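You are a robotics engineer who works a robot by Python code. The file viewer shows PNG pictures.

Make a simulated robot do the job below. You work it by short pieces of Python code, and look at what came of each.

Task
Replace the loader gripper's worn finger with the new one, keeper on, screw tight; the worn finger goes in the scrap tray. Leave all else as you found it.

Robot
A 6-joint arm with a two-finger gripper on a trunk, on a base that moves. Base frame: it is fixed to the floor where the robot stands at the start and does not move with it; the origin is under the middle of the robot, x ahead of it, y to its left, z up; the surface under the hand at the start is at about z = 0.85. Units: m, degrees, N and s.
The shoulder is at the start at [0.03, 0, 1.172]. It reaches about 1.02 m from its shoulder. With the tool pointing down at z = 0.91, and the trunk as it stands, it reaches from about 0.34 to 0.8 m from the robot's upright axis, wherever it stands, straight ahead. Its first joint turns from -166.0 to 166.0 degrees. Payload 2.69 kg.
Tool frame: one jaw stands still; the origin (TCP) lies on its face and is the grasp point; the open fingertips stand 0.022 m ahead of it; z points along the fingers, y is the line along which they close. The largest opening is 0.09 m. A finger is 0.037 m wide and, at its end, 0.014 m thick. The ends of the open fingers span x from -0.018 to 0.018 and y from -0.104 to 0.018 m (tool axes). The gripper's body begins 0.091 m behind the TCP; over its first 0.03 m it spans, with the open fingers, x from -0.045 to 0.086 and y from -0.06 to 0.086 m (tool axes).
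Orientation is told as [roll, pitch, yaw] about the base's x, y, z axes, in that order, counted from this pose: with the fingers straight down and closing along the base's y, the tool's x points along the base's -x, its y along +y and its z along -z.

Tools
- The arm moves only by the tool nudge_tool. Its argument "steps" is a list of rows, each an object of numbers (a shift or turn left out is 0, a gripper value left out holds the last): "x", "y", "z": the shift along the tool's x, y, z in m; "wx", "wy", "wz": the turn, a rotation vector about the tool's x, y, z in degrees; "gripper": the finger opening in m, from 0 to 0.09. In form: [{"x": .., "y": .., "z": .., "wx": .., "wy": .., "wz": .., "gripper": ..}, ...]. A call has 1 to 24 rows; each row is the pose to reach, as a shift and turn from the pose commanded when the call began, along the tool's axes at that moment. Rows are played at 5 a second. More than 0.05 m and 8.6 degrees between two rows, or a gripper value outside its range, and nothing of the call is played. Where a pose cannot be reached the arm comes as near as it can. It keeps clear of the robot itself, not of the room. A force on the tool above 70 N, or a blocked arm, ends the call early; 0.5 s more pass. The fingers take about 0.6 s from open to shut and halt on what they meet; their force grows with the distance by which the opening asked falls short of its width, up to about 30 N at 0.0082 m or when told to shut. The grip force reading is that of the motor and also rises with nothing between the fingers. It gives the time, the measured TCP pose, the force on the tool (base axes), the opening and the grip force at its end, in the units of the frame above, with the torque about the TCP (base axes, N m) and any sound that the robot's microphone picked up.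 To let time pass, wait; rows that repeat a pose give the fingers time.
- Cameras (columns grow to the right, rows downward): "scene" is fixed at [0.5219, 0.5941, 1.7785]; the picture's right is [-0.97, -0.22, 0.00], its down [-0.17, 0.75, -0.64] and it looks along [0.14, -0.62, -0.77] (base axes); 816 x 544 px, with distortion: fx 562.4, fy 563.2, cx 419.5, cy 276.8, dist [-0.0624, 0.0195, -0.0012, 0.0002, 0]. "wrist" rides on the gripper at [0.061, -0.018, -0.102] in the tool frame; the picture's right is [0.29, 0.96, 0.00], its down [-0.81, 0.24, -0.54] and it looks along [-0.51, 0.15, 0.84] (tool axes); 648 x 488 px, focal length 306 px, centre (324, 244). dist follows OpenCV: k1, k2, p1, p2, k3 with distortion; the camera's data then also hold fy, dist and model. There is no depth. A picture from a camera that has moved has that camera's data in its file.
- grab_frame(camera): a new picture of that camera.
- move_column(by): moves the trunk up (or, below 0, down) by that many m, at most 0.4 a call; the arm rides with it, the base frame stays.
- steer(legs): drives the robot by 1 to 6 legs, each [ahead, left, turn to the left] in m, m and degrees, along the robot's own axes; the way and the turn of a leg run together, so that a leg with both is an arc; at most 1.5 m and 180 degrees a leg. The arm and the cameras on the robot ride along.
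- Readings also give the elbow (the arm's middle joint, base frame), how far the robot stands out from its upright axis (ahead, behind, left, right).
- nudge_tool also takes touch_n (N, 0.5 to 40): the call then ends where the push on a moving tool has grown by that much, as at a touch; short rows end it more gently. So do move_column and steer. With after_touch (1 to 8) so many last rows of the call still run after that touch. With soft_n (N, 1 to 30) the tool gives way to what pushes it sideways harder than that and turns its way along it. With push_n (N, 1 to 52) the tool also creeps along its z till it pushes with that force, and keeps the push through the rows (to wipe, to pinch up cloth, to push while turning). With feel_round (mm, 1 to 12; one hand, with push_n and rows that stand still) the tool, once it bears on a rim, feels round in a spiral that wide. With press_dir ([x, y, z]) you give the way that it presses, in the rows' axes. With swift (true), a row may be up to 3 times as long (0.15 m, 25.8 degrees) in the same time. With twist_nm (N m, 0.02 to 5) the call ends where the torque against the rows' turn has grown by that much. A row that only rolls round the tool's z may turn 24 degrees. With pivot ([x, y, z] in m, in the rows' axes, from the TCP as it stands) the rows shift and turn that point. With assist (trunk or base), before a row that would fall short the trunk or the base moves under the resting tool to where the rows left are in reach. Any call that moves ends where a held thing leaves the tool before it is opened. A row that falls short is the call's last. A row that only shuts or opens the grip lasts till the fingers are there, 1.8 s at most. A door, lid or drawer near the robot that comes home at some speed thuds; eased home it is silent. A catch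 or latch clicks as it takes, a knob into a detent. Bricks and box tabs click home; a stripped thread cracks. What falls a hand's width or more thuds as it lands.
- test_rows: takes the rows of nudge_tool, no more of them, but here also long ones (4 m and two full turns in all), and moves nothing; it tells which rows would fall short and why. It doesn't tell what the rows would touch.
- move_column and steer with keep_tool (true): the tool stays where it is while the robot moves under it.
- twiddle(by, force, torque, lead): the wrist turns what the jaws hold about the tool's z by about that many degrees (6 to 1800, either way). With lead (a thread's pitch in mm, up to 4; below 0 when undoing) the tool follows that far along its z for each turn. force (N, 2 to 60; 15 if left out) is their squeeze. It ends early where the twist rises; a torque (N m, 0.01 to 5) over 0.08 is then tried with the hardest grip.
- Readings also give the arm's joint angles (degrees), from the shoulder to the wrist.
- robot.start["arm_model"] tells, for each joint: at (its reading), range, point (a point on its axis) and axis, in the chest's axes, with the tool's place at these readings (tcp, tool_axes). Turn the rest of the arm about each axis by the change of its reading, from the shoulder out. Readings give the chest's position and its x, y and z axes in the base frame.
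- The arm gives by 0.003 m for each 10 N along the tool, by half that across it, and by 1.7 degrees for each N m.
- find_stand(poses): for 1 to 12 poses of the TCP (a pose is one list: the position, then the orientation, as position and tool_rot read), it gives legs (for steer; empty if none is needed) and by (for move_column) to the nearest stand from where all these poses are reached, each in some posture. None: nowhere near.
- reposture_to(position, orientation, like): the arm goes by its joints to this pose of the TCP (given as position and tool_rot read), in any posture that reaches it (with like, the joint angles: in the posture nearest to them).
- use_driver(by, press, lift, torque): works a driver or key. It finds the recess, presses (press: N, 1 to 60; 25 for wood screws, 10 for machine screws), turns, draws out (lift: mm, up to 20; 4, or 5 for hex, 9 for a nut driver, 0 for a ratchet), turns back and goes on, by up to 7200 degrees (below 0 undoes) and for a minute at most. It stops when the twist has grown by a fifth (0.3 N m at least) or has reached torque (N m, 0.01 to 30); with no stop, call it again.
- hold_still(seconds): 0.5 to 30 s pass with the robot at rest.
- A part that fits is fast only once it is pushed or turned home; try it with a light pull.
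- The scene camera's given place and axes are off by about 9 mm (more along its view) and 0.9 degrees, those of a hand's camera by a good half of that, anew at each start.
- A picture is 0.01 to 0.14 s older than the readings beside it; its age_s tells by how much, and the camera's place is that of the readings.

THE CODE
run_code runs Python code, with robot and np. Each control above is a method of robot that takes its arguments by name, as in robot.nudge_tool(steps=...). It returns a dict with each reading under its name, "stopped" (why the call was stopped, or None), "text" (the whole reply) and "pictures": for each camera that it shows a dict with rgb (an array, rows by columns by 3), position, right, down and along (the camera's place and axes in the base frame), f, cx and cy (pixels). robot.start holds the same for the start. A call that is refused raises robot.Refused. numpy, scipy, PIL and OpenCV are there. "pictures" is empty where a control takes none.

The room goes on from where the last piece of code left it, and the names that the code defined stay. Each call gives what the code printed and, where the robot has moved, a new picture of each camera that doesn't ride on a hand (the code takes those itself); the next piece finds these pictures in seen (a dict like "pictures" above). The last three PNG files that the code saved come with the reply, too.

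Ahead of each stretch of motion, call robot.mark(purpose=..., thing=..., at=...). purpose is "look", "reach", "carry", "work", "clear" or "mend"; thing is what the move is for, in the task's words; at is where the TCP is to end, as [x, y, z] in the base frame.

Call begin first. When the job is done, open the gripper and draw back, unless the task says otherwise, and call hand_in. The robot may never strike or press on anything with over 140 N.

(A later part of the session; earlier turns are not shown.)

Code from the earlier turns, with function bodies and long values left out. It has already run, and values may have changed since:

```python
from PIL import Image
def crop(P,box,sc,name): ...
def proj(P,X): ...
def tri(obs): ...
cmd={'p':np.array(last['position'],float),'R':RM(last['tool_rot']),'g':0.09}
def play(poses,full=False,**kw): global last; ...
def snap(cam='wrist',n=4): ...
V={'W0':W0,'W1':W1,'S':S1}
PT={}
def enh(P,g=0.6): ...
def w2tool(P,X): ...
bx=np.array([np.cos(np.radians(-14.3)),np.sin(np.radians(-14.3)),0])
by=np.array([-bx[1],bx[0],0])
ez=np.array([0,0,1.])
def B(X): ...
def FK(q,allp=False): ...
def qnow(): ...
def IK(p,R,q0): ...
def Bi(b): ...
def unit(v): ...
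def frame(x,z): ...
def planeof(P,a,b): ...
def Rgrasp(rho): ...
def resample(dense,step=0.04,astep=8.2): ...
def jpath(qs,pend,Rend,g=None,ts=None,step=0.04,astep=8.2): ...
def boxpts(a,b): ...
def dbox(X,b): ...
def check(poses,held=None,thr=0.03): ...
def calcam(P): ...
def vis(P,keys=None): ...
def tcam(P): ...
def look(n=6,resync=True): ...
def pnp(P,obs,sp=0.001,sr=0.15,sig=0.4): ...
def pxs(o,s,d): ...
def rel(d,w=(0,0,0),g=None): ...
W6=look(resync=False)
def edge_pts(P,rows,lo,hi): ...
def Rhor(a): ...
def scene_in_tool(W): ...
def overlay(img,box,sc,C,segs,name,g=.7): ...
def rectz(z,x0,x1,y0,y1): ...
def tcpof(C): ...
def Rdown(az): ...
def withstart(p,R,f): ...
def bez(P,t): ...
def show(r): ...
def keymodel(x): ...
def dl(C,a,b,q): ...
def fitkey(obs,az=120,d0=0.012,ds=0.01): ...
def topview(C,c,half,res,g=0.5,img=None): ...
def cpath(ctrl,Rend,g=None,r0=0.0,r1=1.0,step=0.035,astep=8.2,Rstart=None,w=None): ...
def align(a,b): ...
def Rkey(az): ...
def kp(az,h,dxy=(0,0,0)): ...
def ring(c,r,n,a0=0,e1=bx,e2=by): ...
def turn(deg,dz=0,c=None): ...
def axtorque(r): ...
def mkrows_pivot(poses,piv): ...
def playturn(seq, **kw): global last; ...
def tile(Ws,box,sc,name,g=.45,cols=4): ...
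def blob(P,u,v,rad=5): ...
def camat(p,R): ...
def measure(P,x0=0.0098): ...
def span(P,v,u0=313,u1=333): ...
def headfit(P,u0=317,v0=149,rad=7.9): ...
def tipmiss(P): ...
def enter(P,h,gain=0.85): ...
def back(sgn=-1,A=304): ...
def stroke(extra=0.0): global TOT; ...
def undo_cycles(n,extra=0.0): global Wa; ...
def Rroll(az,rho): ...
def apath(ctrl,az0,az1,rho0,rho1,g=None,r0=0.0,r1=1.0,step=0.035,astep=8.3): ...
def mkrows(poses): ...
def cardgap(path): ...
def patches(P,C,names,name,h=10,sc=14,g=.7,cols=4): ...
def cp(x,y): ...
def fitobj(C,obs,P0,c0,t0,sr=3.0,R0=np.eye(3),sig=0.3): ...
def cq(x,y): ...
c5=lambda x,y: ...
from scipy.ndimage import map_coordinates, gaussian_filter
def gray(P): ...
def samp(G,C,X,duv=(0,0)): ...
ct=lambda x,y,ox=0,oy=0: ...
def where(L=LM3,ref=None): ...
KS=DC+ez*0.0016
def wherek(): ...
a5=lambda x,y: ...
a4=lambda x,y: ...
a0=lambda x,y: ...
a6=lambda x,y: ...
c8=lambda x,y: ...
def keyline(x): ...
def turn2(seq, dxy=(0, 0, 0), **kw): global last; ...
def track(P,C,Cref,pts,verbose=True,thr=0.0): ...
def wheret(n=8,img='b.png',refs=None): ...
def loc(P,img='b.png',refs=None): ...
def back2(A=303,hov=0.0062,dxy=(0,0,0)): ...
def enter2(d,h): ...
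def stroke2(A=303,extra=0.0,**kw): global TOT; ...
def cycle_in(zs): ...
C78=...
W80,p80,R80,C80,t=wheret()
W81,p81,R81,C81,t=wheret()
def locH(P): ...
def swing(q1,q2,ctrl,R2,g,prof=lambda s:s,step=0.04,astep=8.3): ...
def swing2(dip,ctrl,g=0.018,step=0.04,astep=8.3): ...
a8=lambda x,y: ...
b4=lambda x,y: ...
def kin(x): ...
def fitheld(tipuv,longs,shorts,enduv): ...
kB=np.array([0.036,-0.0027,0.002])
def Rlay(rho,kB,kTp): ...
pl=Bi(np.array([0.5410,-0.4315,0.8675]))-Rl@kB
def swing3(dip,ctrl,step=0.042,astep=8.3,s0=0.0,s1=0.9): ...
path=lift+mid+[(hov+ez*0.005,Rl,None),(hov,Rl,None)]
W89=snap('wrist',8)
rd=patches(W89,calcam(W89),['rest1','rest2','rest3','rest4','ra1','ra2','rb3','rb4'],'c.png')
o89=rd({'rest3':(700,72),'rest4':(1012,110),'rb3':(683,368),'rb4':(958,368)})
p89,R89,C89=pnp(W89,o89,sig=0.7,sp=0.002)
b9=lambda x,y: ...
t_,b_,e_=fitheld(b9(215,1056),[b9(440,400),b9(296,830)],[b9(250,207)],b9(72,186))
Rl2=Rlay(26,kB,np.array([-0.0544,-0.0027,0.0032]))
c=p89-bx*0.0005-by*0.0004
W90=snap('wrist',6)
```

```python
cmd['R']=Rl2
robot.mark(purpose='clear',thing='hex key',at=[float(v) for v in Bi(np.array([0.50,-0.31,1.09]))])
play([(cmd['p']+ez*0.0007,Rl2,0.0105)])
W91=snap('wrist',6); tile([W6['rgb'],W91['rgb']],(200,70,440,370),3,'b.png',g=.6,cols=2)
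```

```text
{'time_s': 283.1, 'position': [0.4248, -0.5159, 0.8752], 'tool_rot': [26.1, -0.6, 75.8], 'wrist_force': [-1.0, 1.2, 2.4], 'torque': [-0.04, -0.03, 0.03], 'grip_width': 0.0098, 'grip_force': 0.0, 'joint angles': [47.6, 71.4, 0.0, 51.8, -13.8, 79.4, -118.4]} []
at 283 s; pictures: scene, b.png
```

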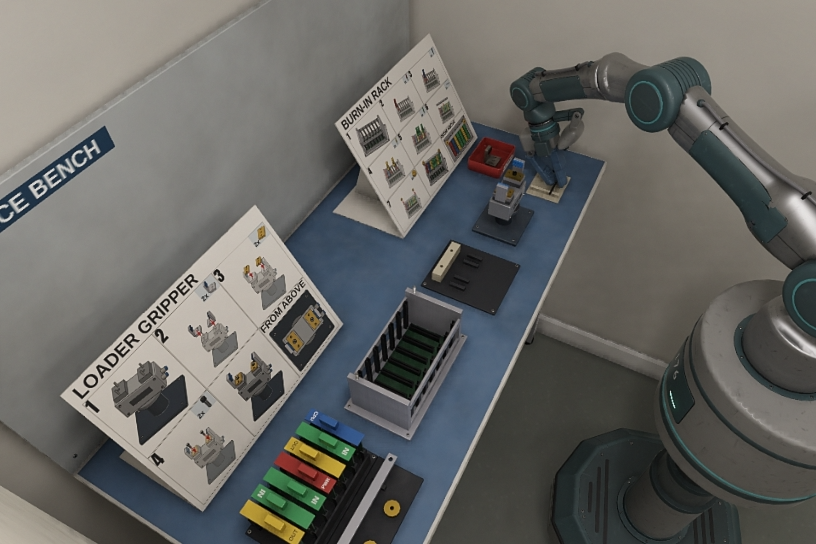

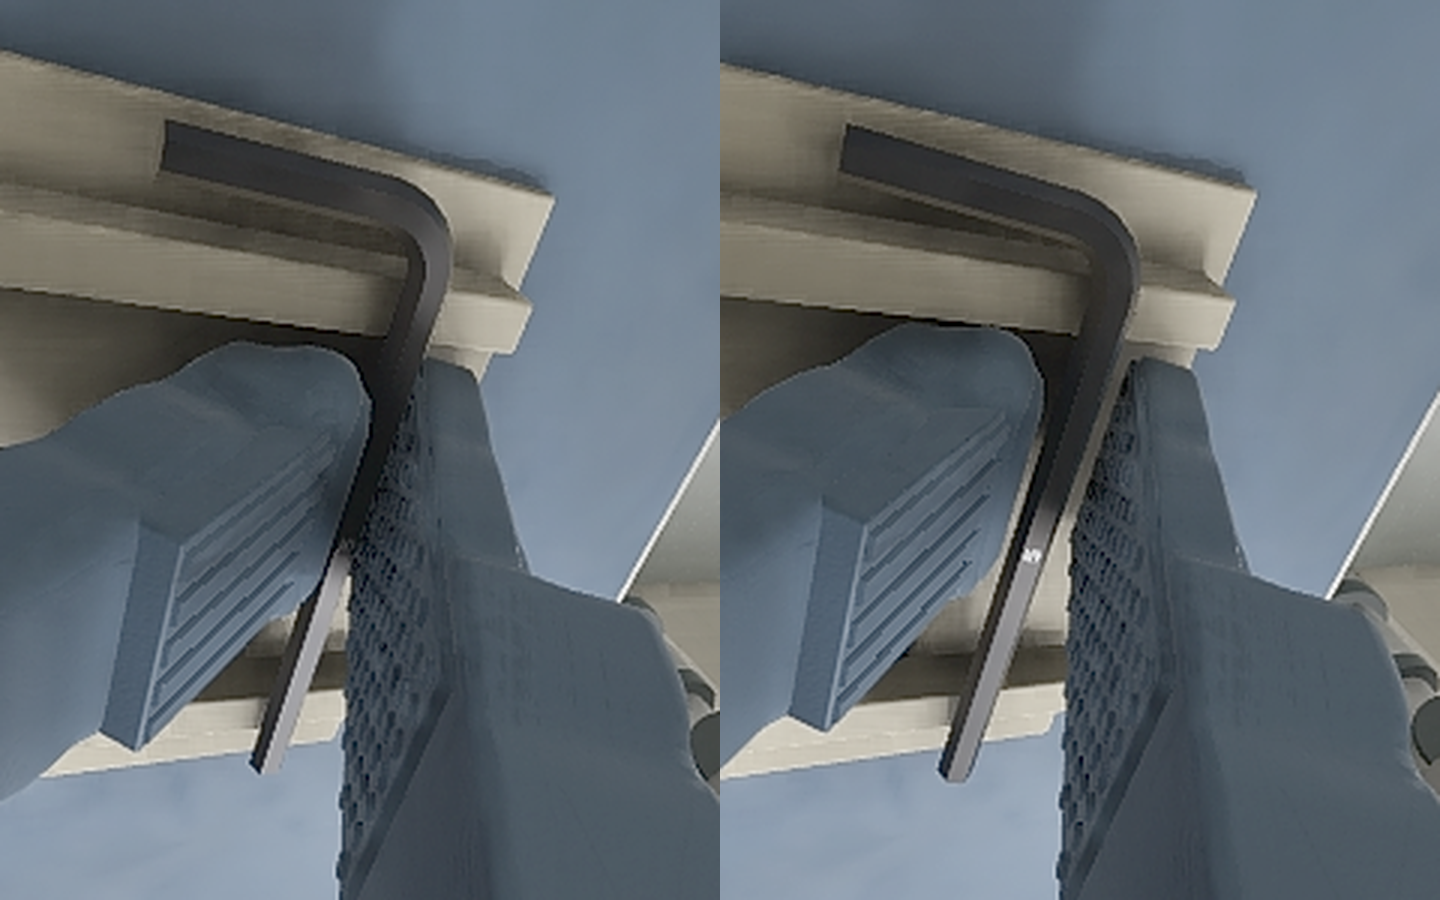

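```python
c=cmd['p'].copy(); out=-Rl2[:,2]; p1=c+out*0.034
pe=Bi(np.array([0.52,-0.33,1.08])); Re=Rdown(235)
path=[(c+out*0.005,Rl2,0.0105),(c+out*0.016,Rl2,0.0105),(p1,Rl2,0.0105)]+withstart(p1,Rl2,lambda:cpath([p1,p1+ez*0.06+bx*0.005,pe-ez*0.03-by*0.05+bx*0.015,pe],Re,g=0.06,r0=0.05,r1=1.0,step=0.035))
check(path[3:],thr=0.05); tr=robot.test_rows(steps=mkrows(path))['text']; print(tr)
if tr.startswith('every'):
    robot.mark(purpose='clear',thing='hex key',at=[float(v) for v in pe])
    play(path)
    W92=snap('wrist',10); S92=snap('scene',4)
    Image.fromarray(enh(W92['rgb'],.7)).resize((1296,976),Image.LANCZOS).save('a.png')
    u=proj(calcam(W92),KS+by*0.03).astype(int); print(u); crop(enh(W92['rgb'],.7),(u[0]-80,u[1]-70,u[0]+80,u[1]+60),7,'b.png')
    tile([V['S']['rgb'],S92['rgb']],(330,110,630,450),2,'c.png',g=.8,cols=2)
```

```text
6 rows; end q [ 49.  33.  89.  -0.  57. -89.] {('mtip', 'rest'): (0.048, 0)}
every row is in reach
{'time_s': 286.0, 'position': [0.4199, -0.447, 1.0811], 'tool_rot': [0.1, -0.1, 40.7], 'wrist_force': [0.8, 0.3, 0.6], 'torque': [0.01, -0.01, 0.02], 'grip_width': 0.06, 'grip_force': 0.0, 'joint angles': [48.8, 32.9, 0.0, 89.8, 0.1, 57.3, -89.7]} []
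[269 311]
at 286 s; pictures: scene, a.png, b.png, c.png
```

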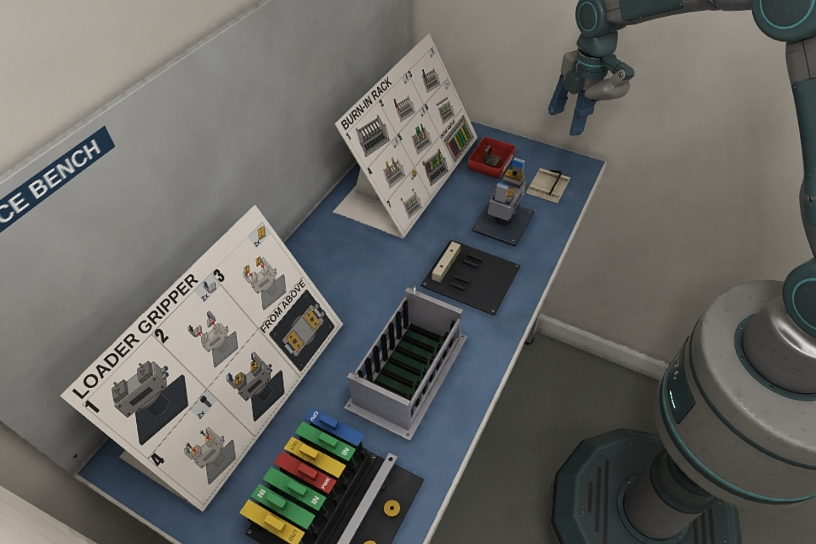

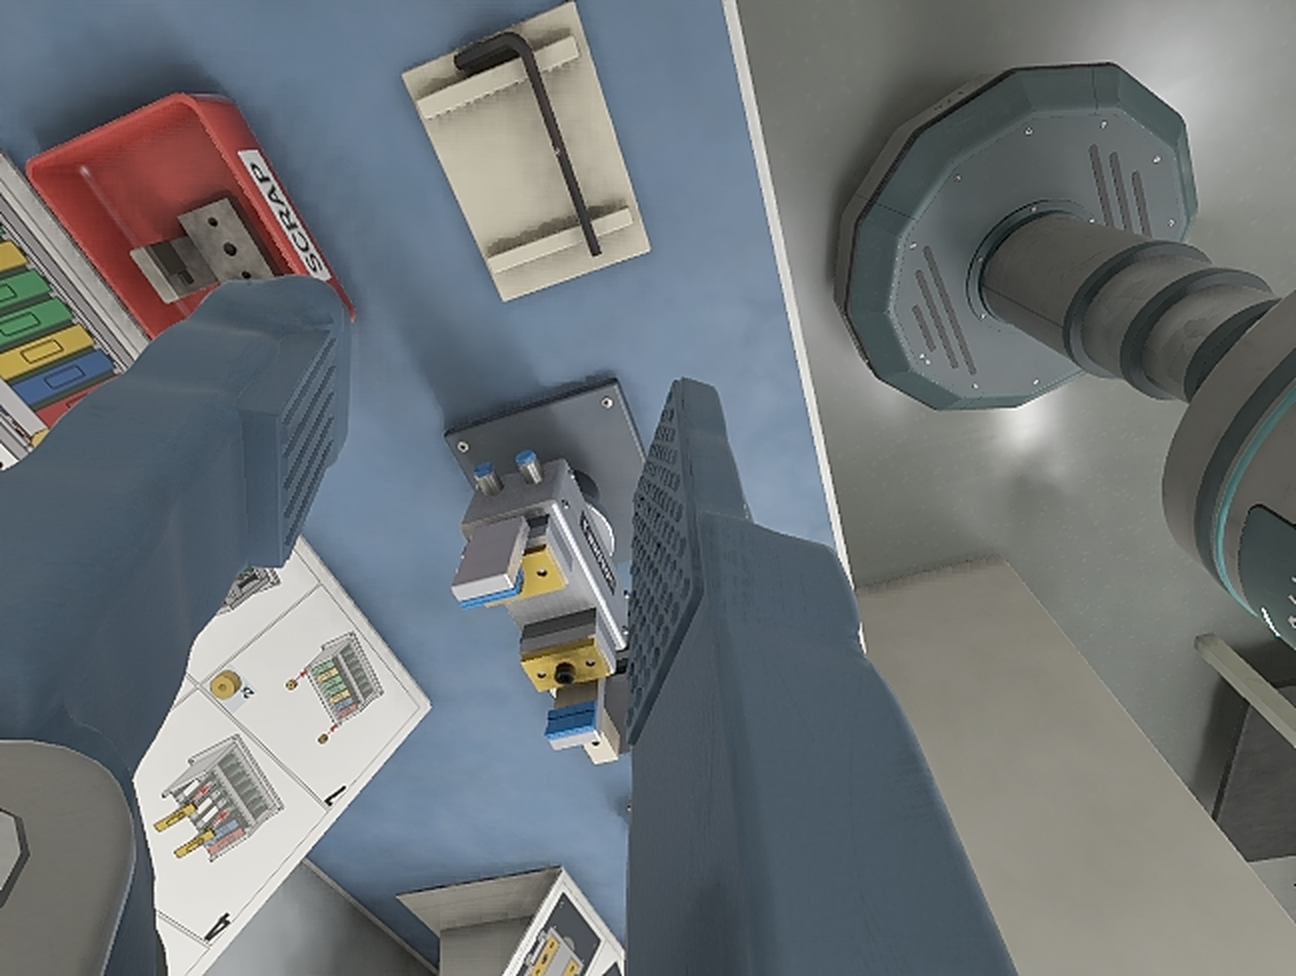

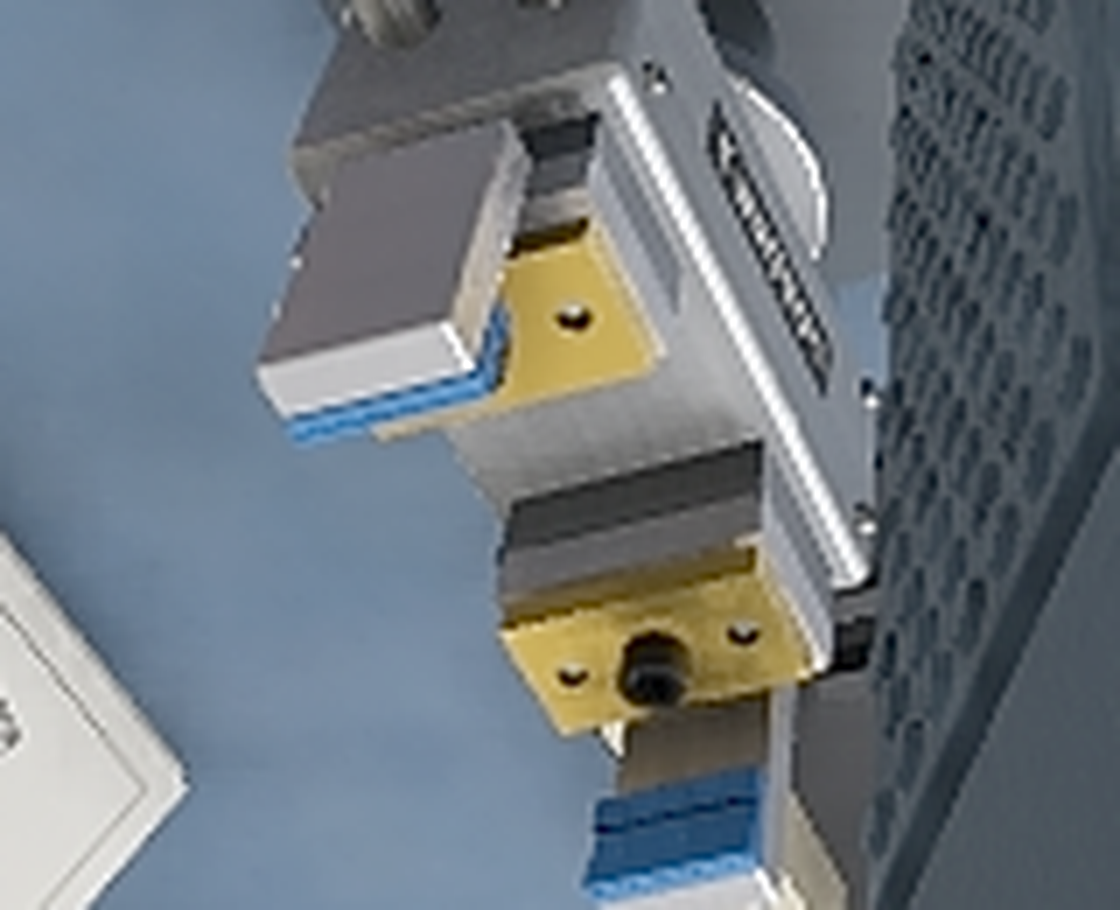

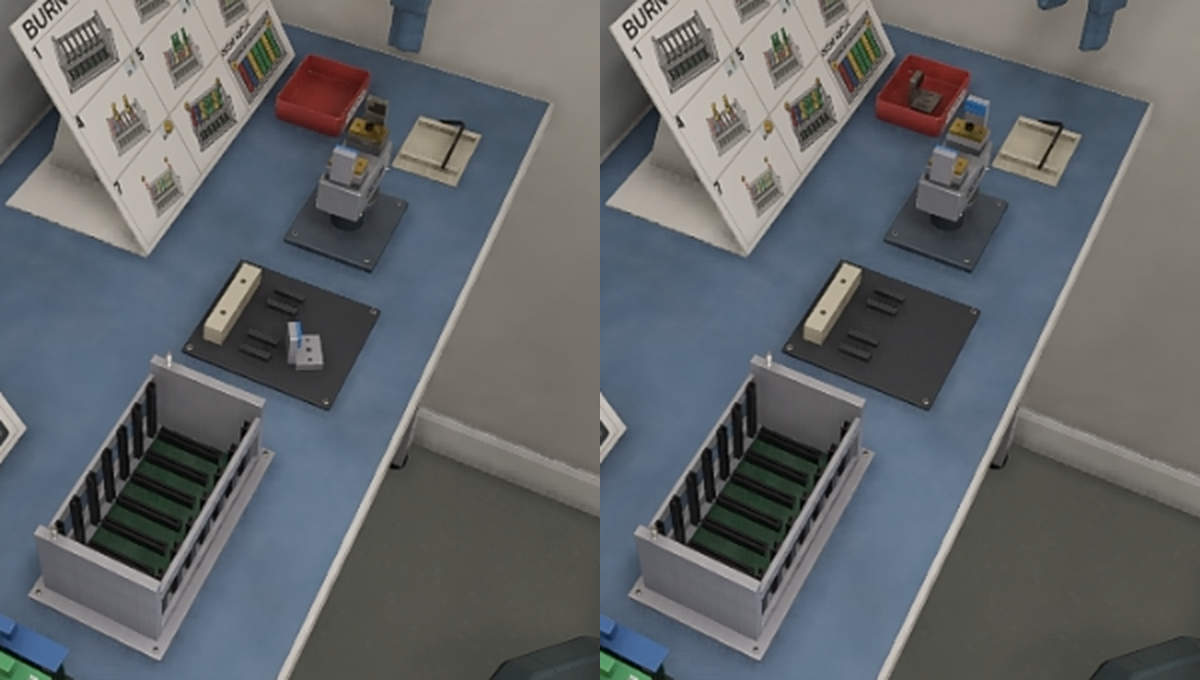

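```python
tile([V['S']['rgb'],S92['rgb']],(465,130,575,225),6,'a.png',g=.7,cols=2)
f=lambda x,y:(295+x/14,115+y/14)
X,e=tri([(C78,*f(380,484)),(C81,*f(412,452)),(C80,*f(380,535))]); print(B(X),e,'at start',B(PT['scr']))
d=np.abs(gaussian_filter(V['S']['rgb'].astype(float).mean(2),1)-gaussian_filter(S92['rgb'].astype(float).mean(2),1)); Image.fromarray(np.clip(d*6,0,255).astype(np.uint8)).save('b.png')
```

```text
[ 0.6112 -0.2403  0.9772] [0.0001, 0.0003, 0.0003] at start [ 0.6112 -0.2403  0.9795]
at 286 s; pictures: a.png, b.png
```

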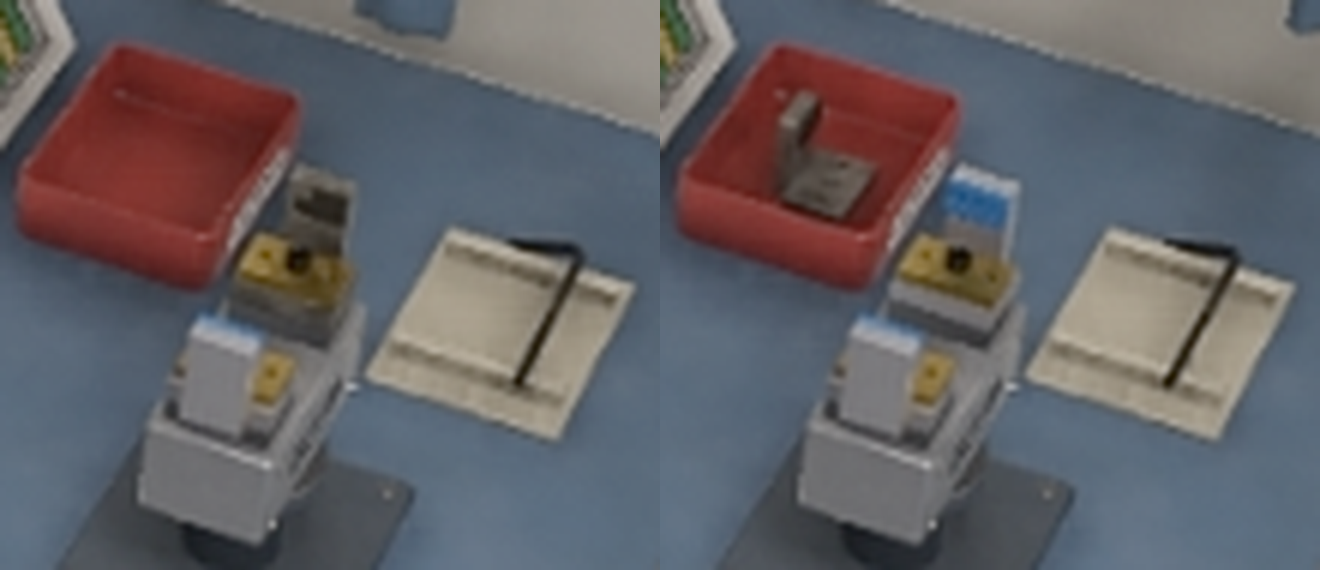

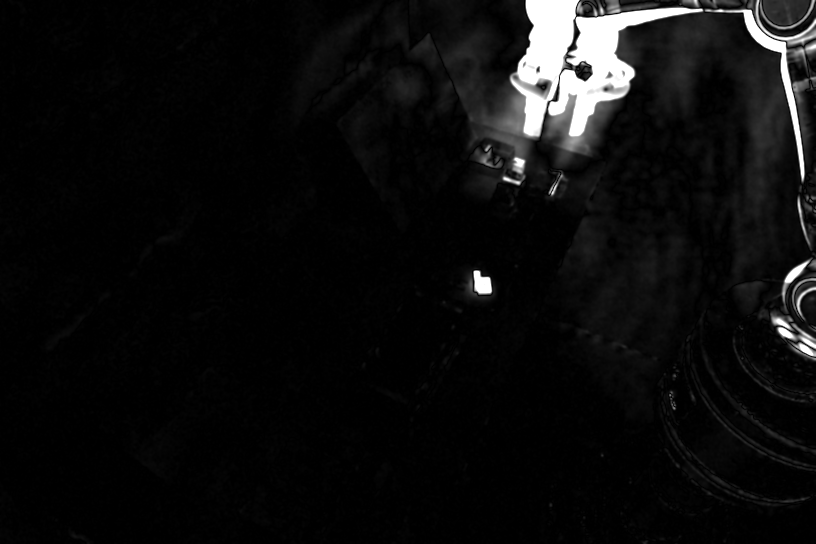

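Request:
hand_in()

```text
Handed in.
```

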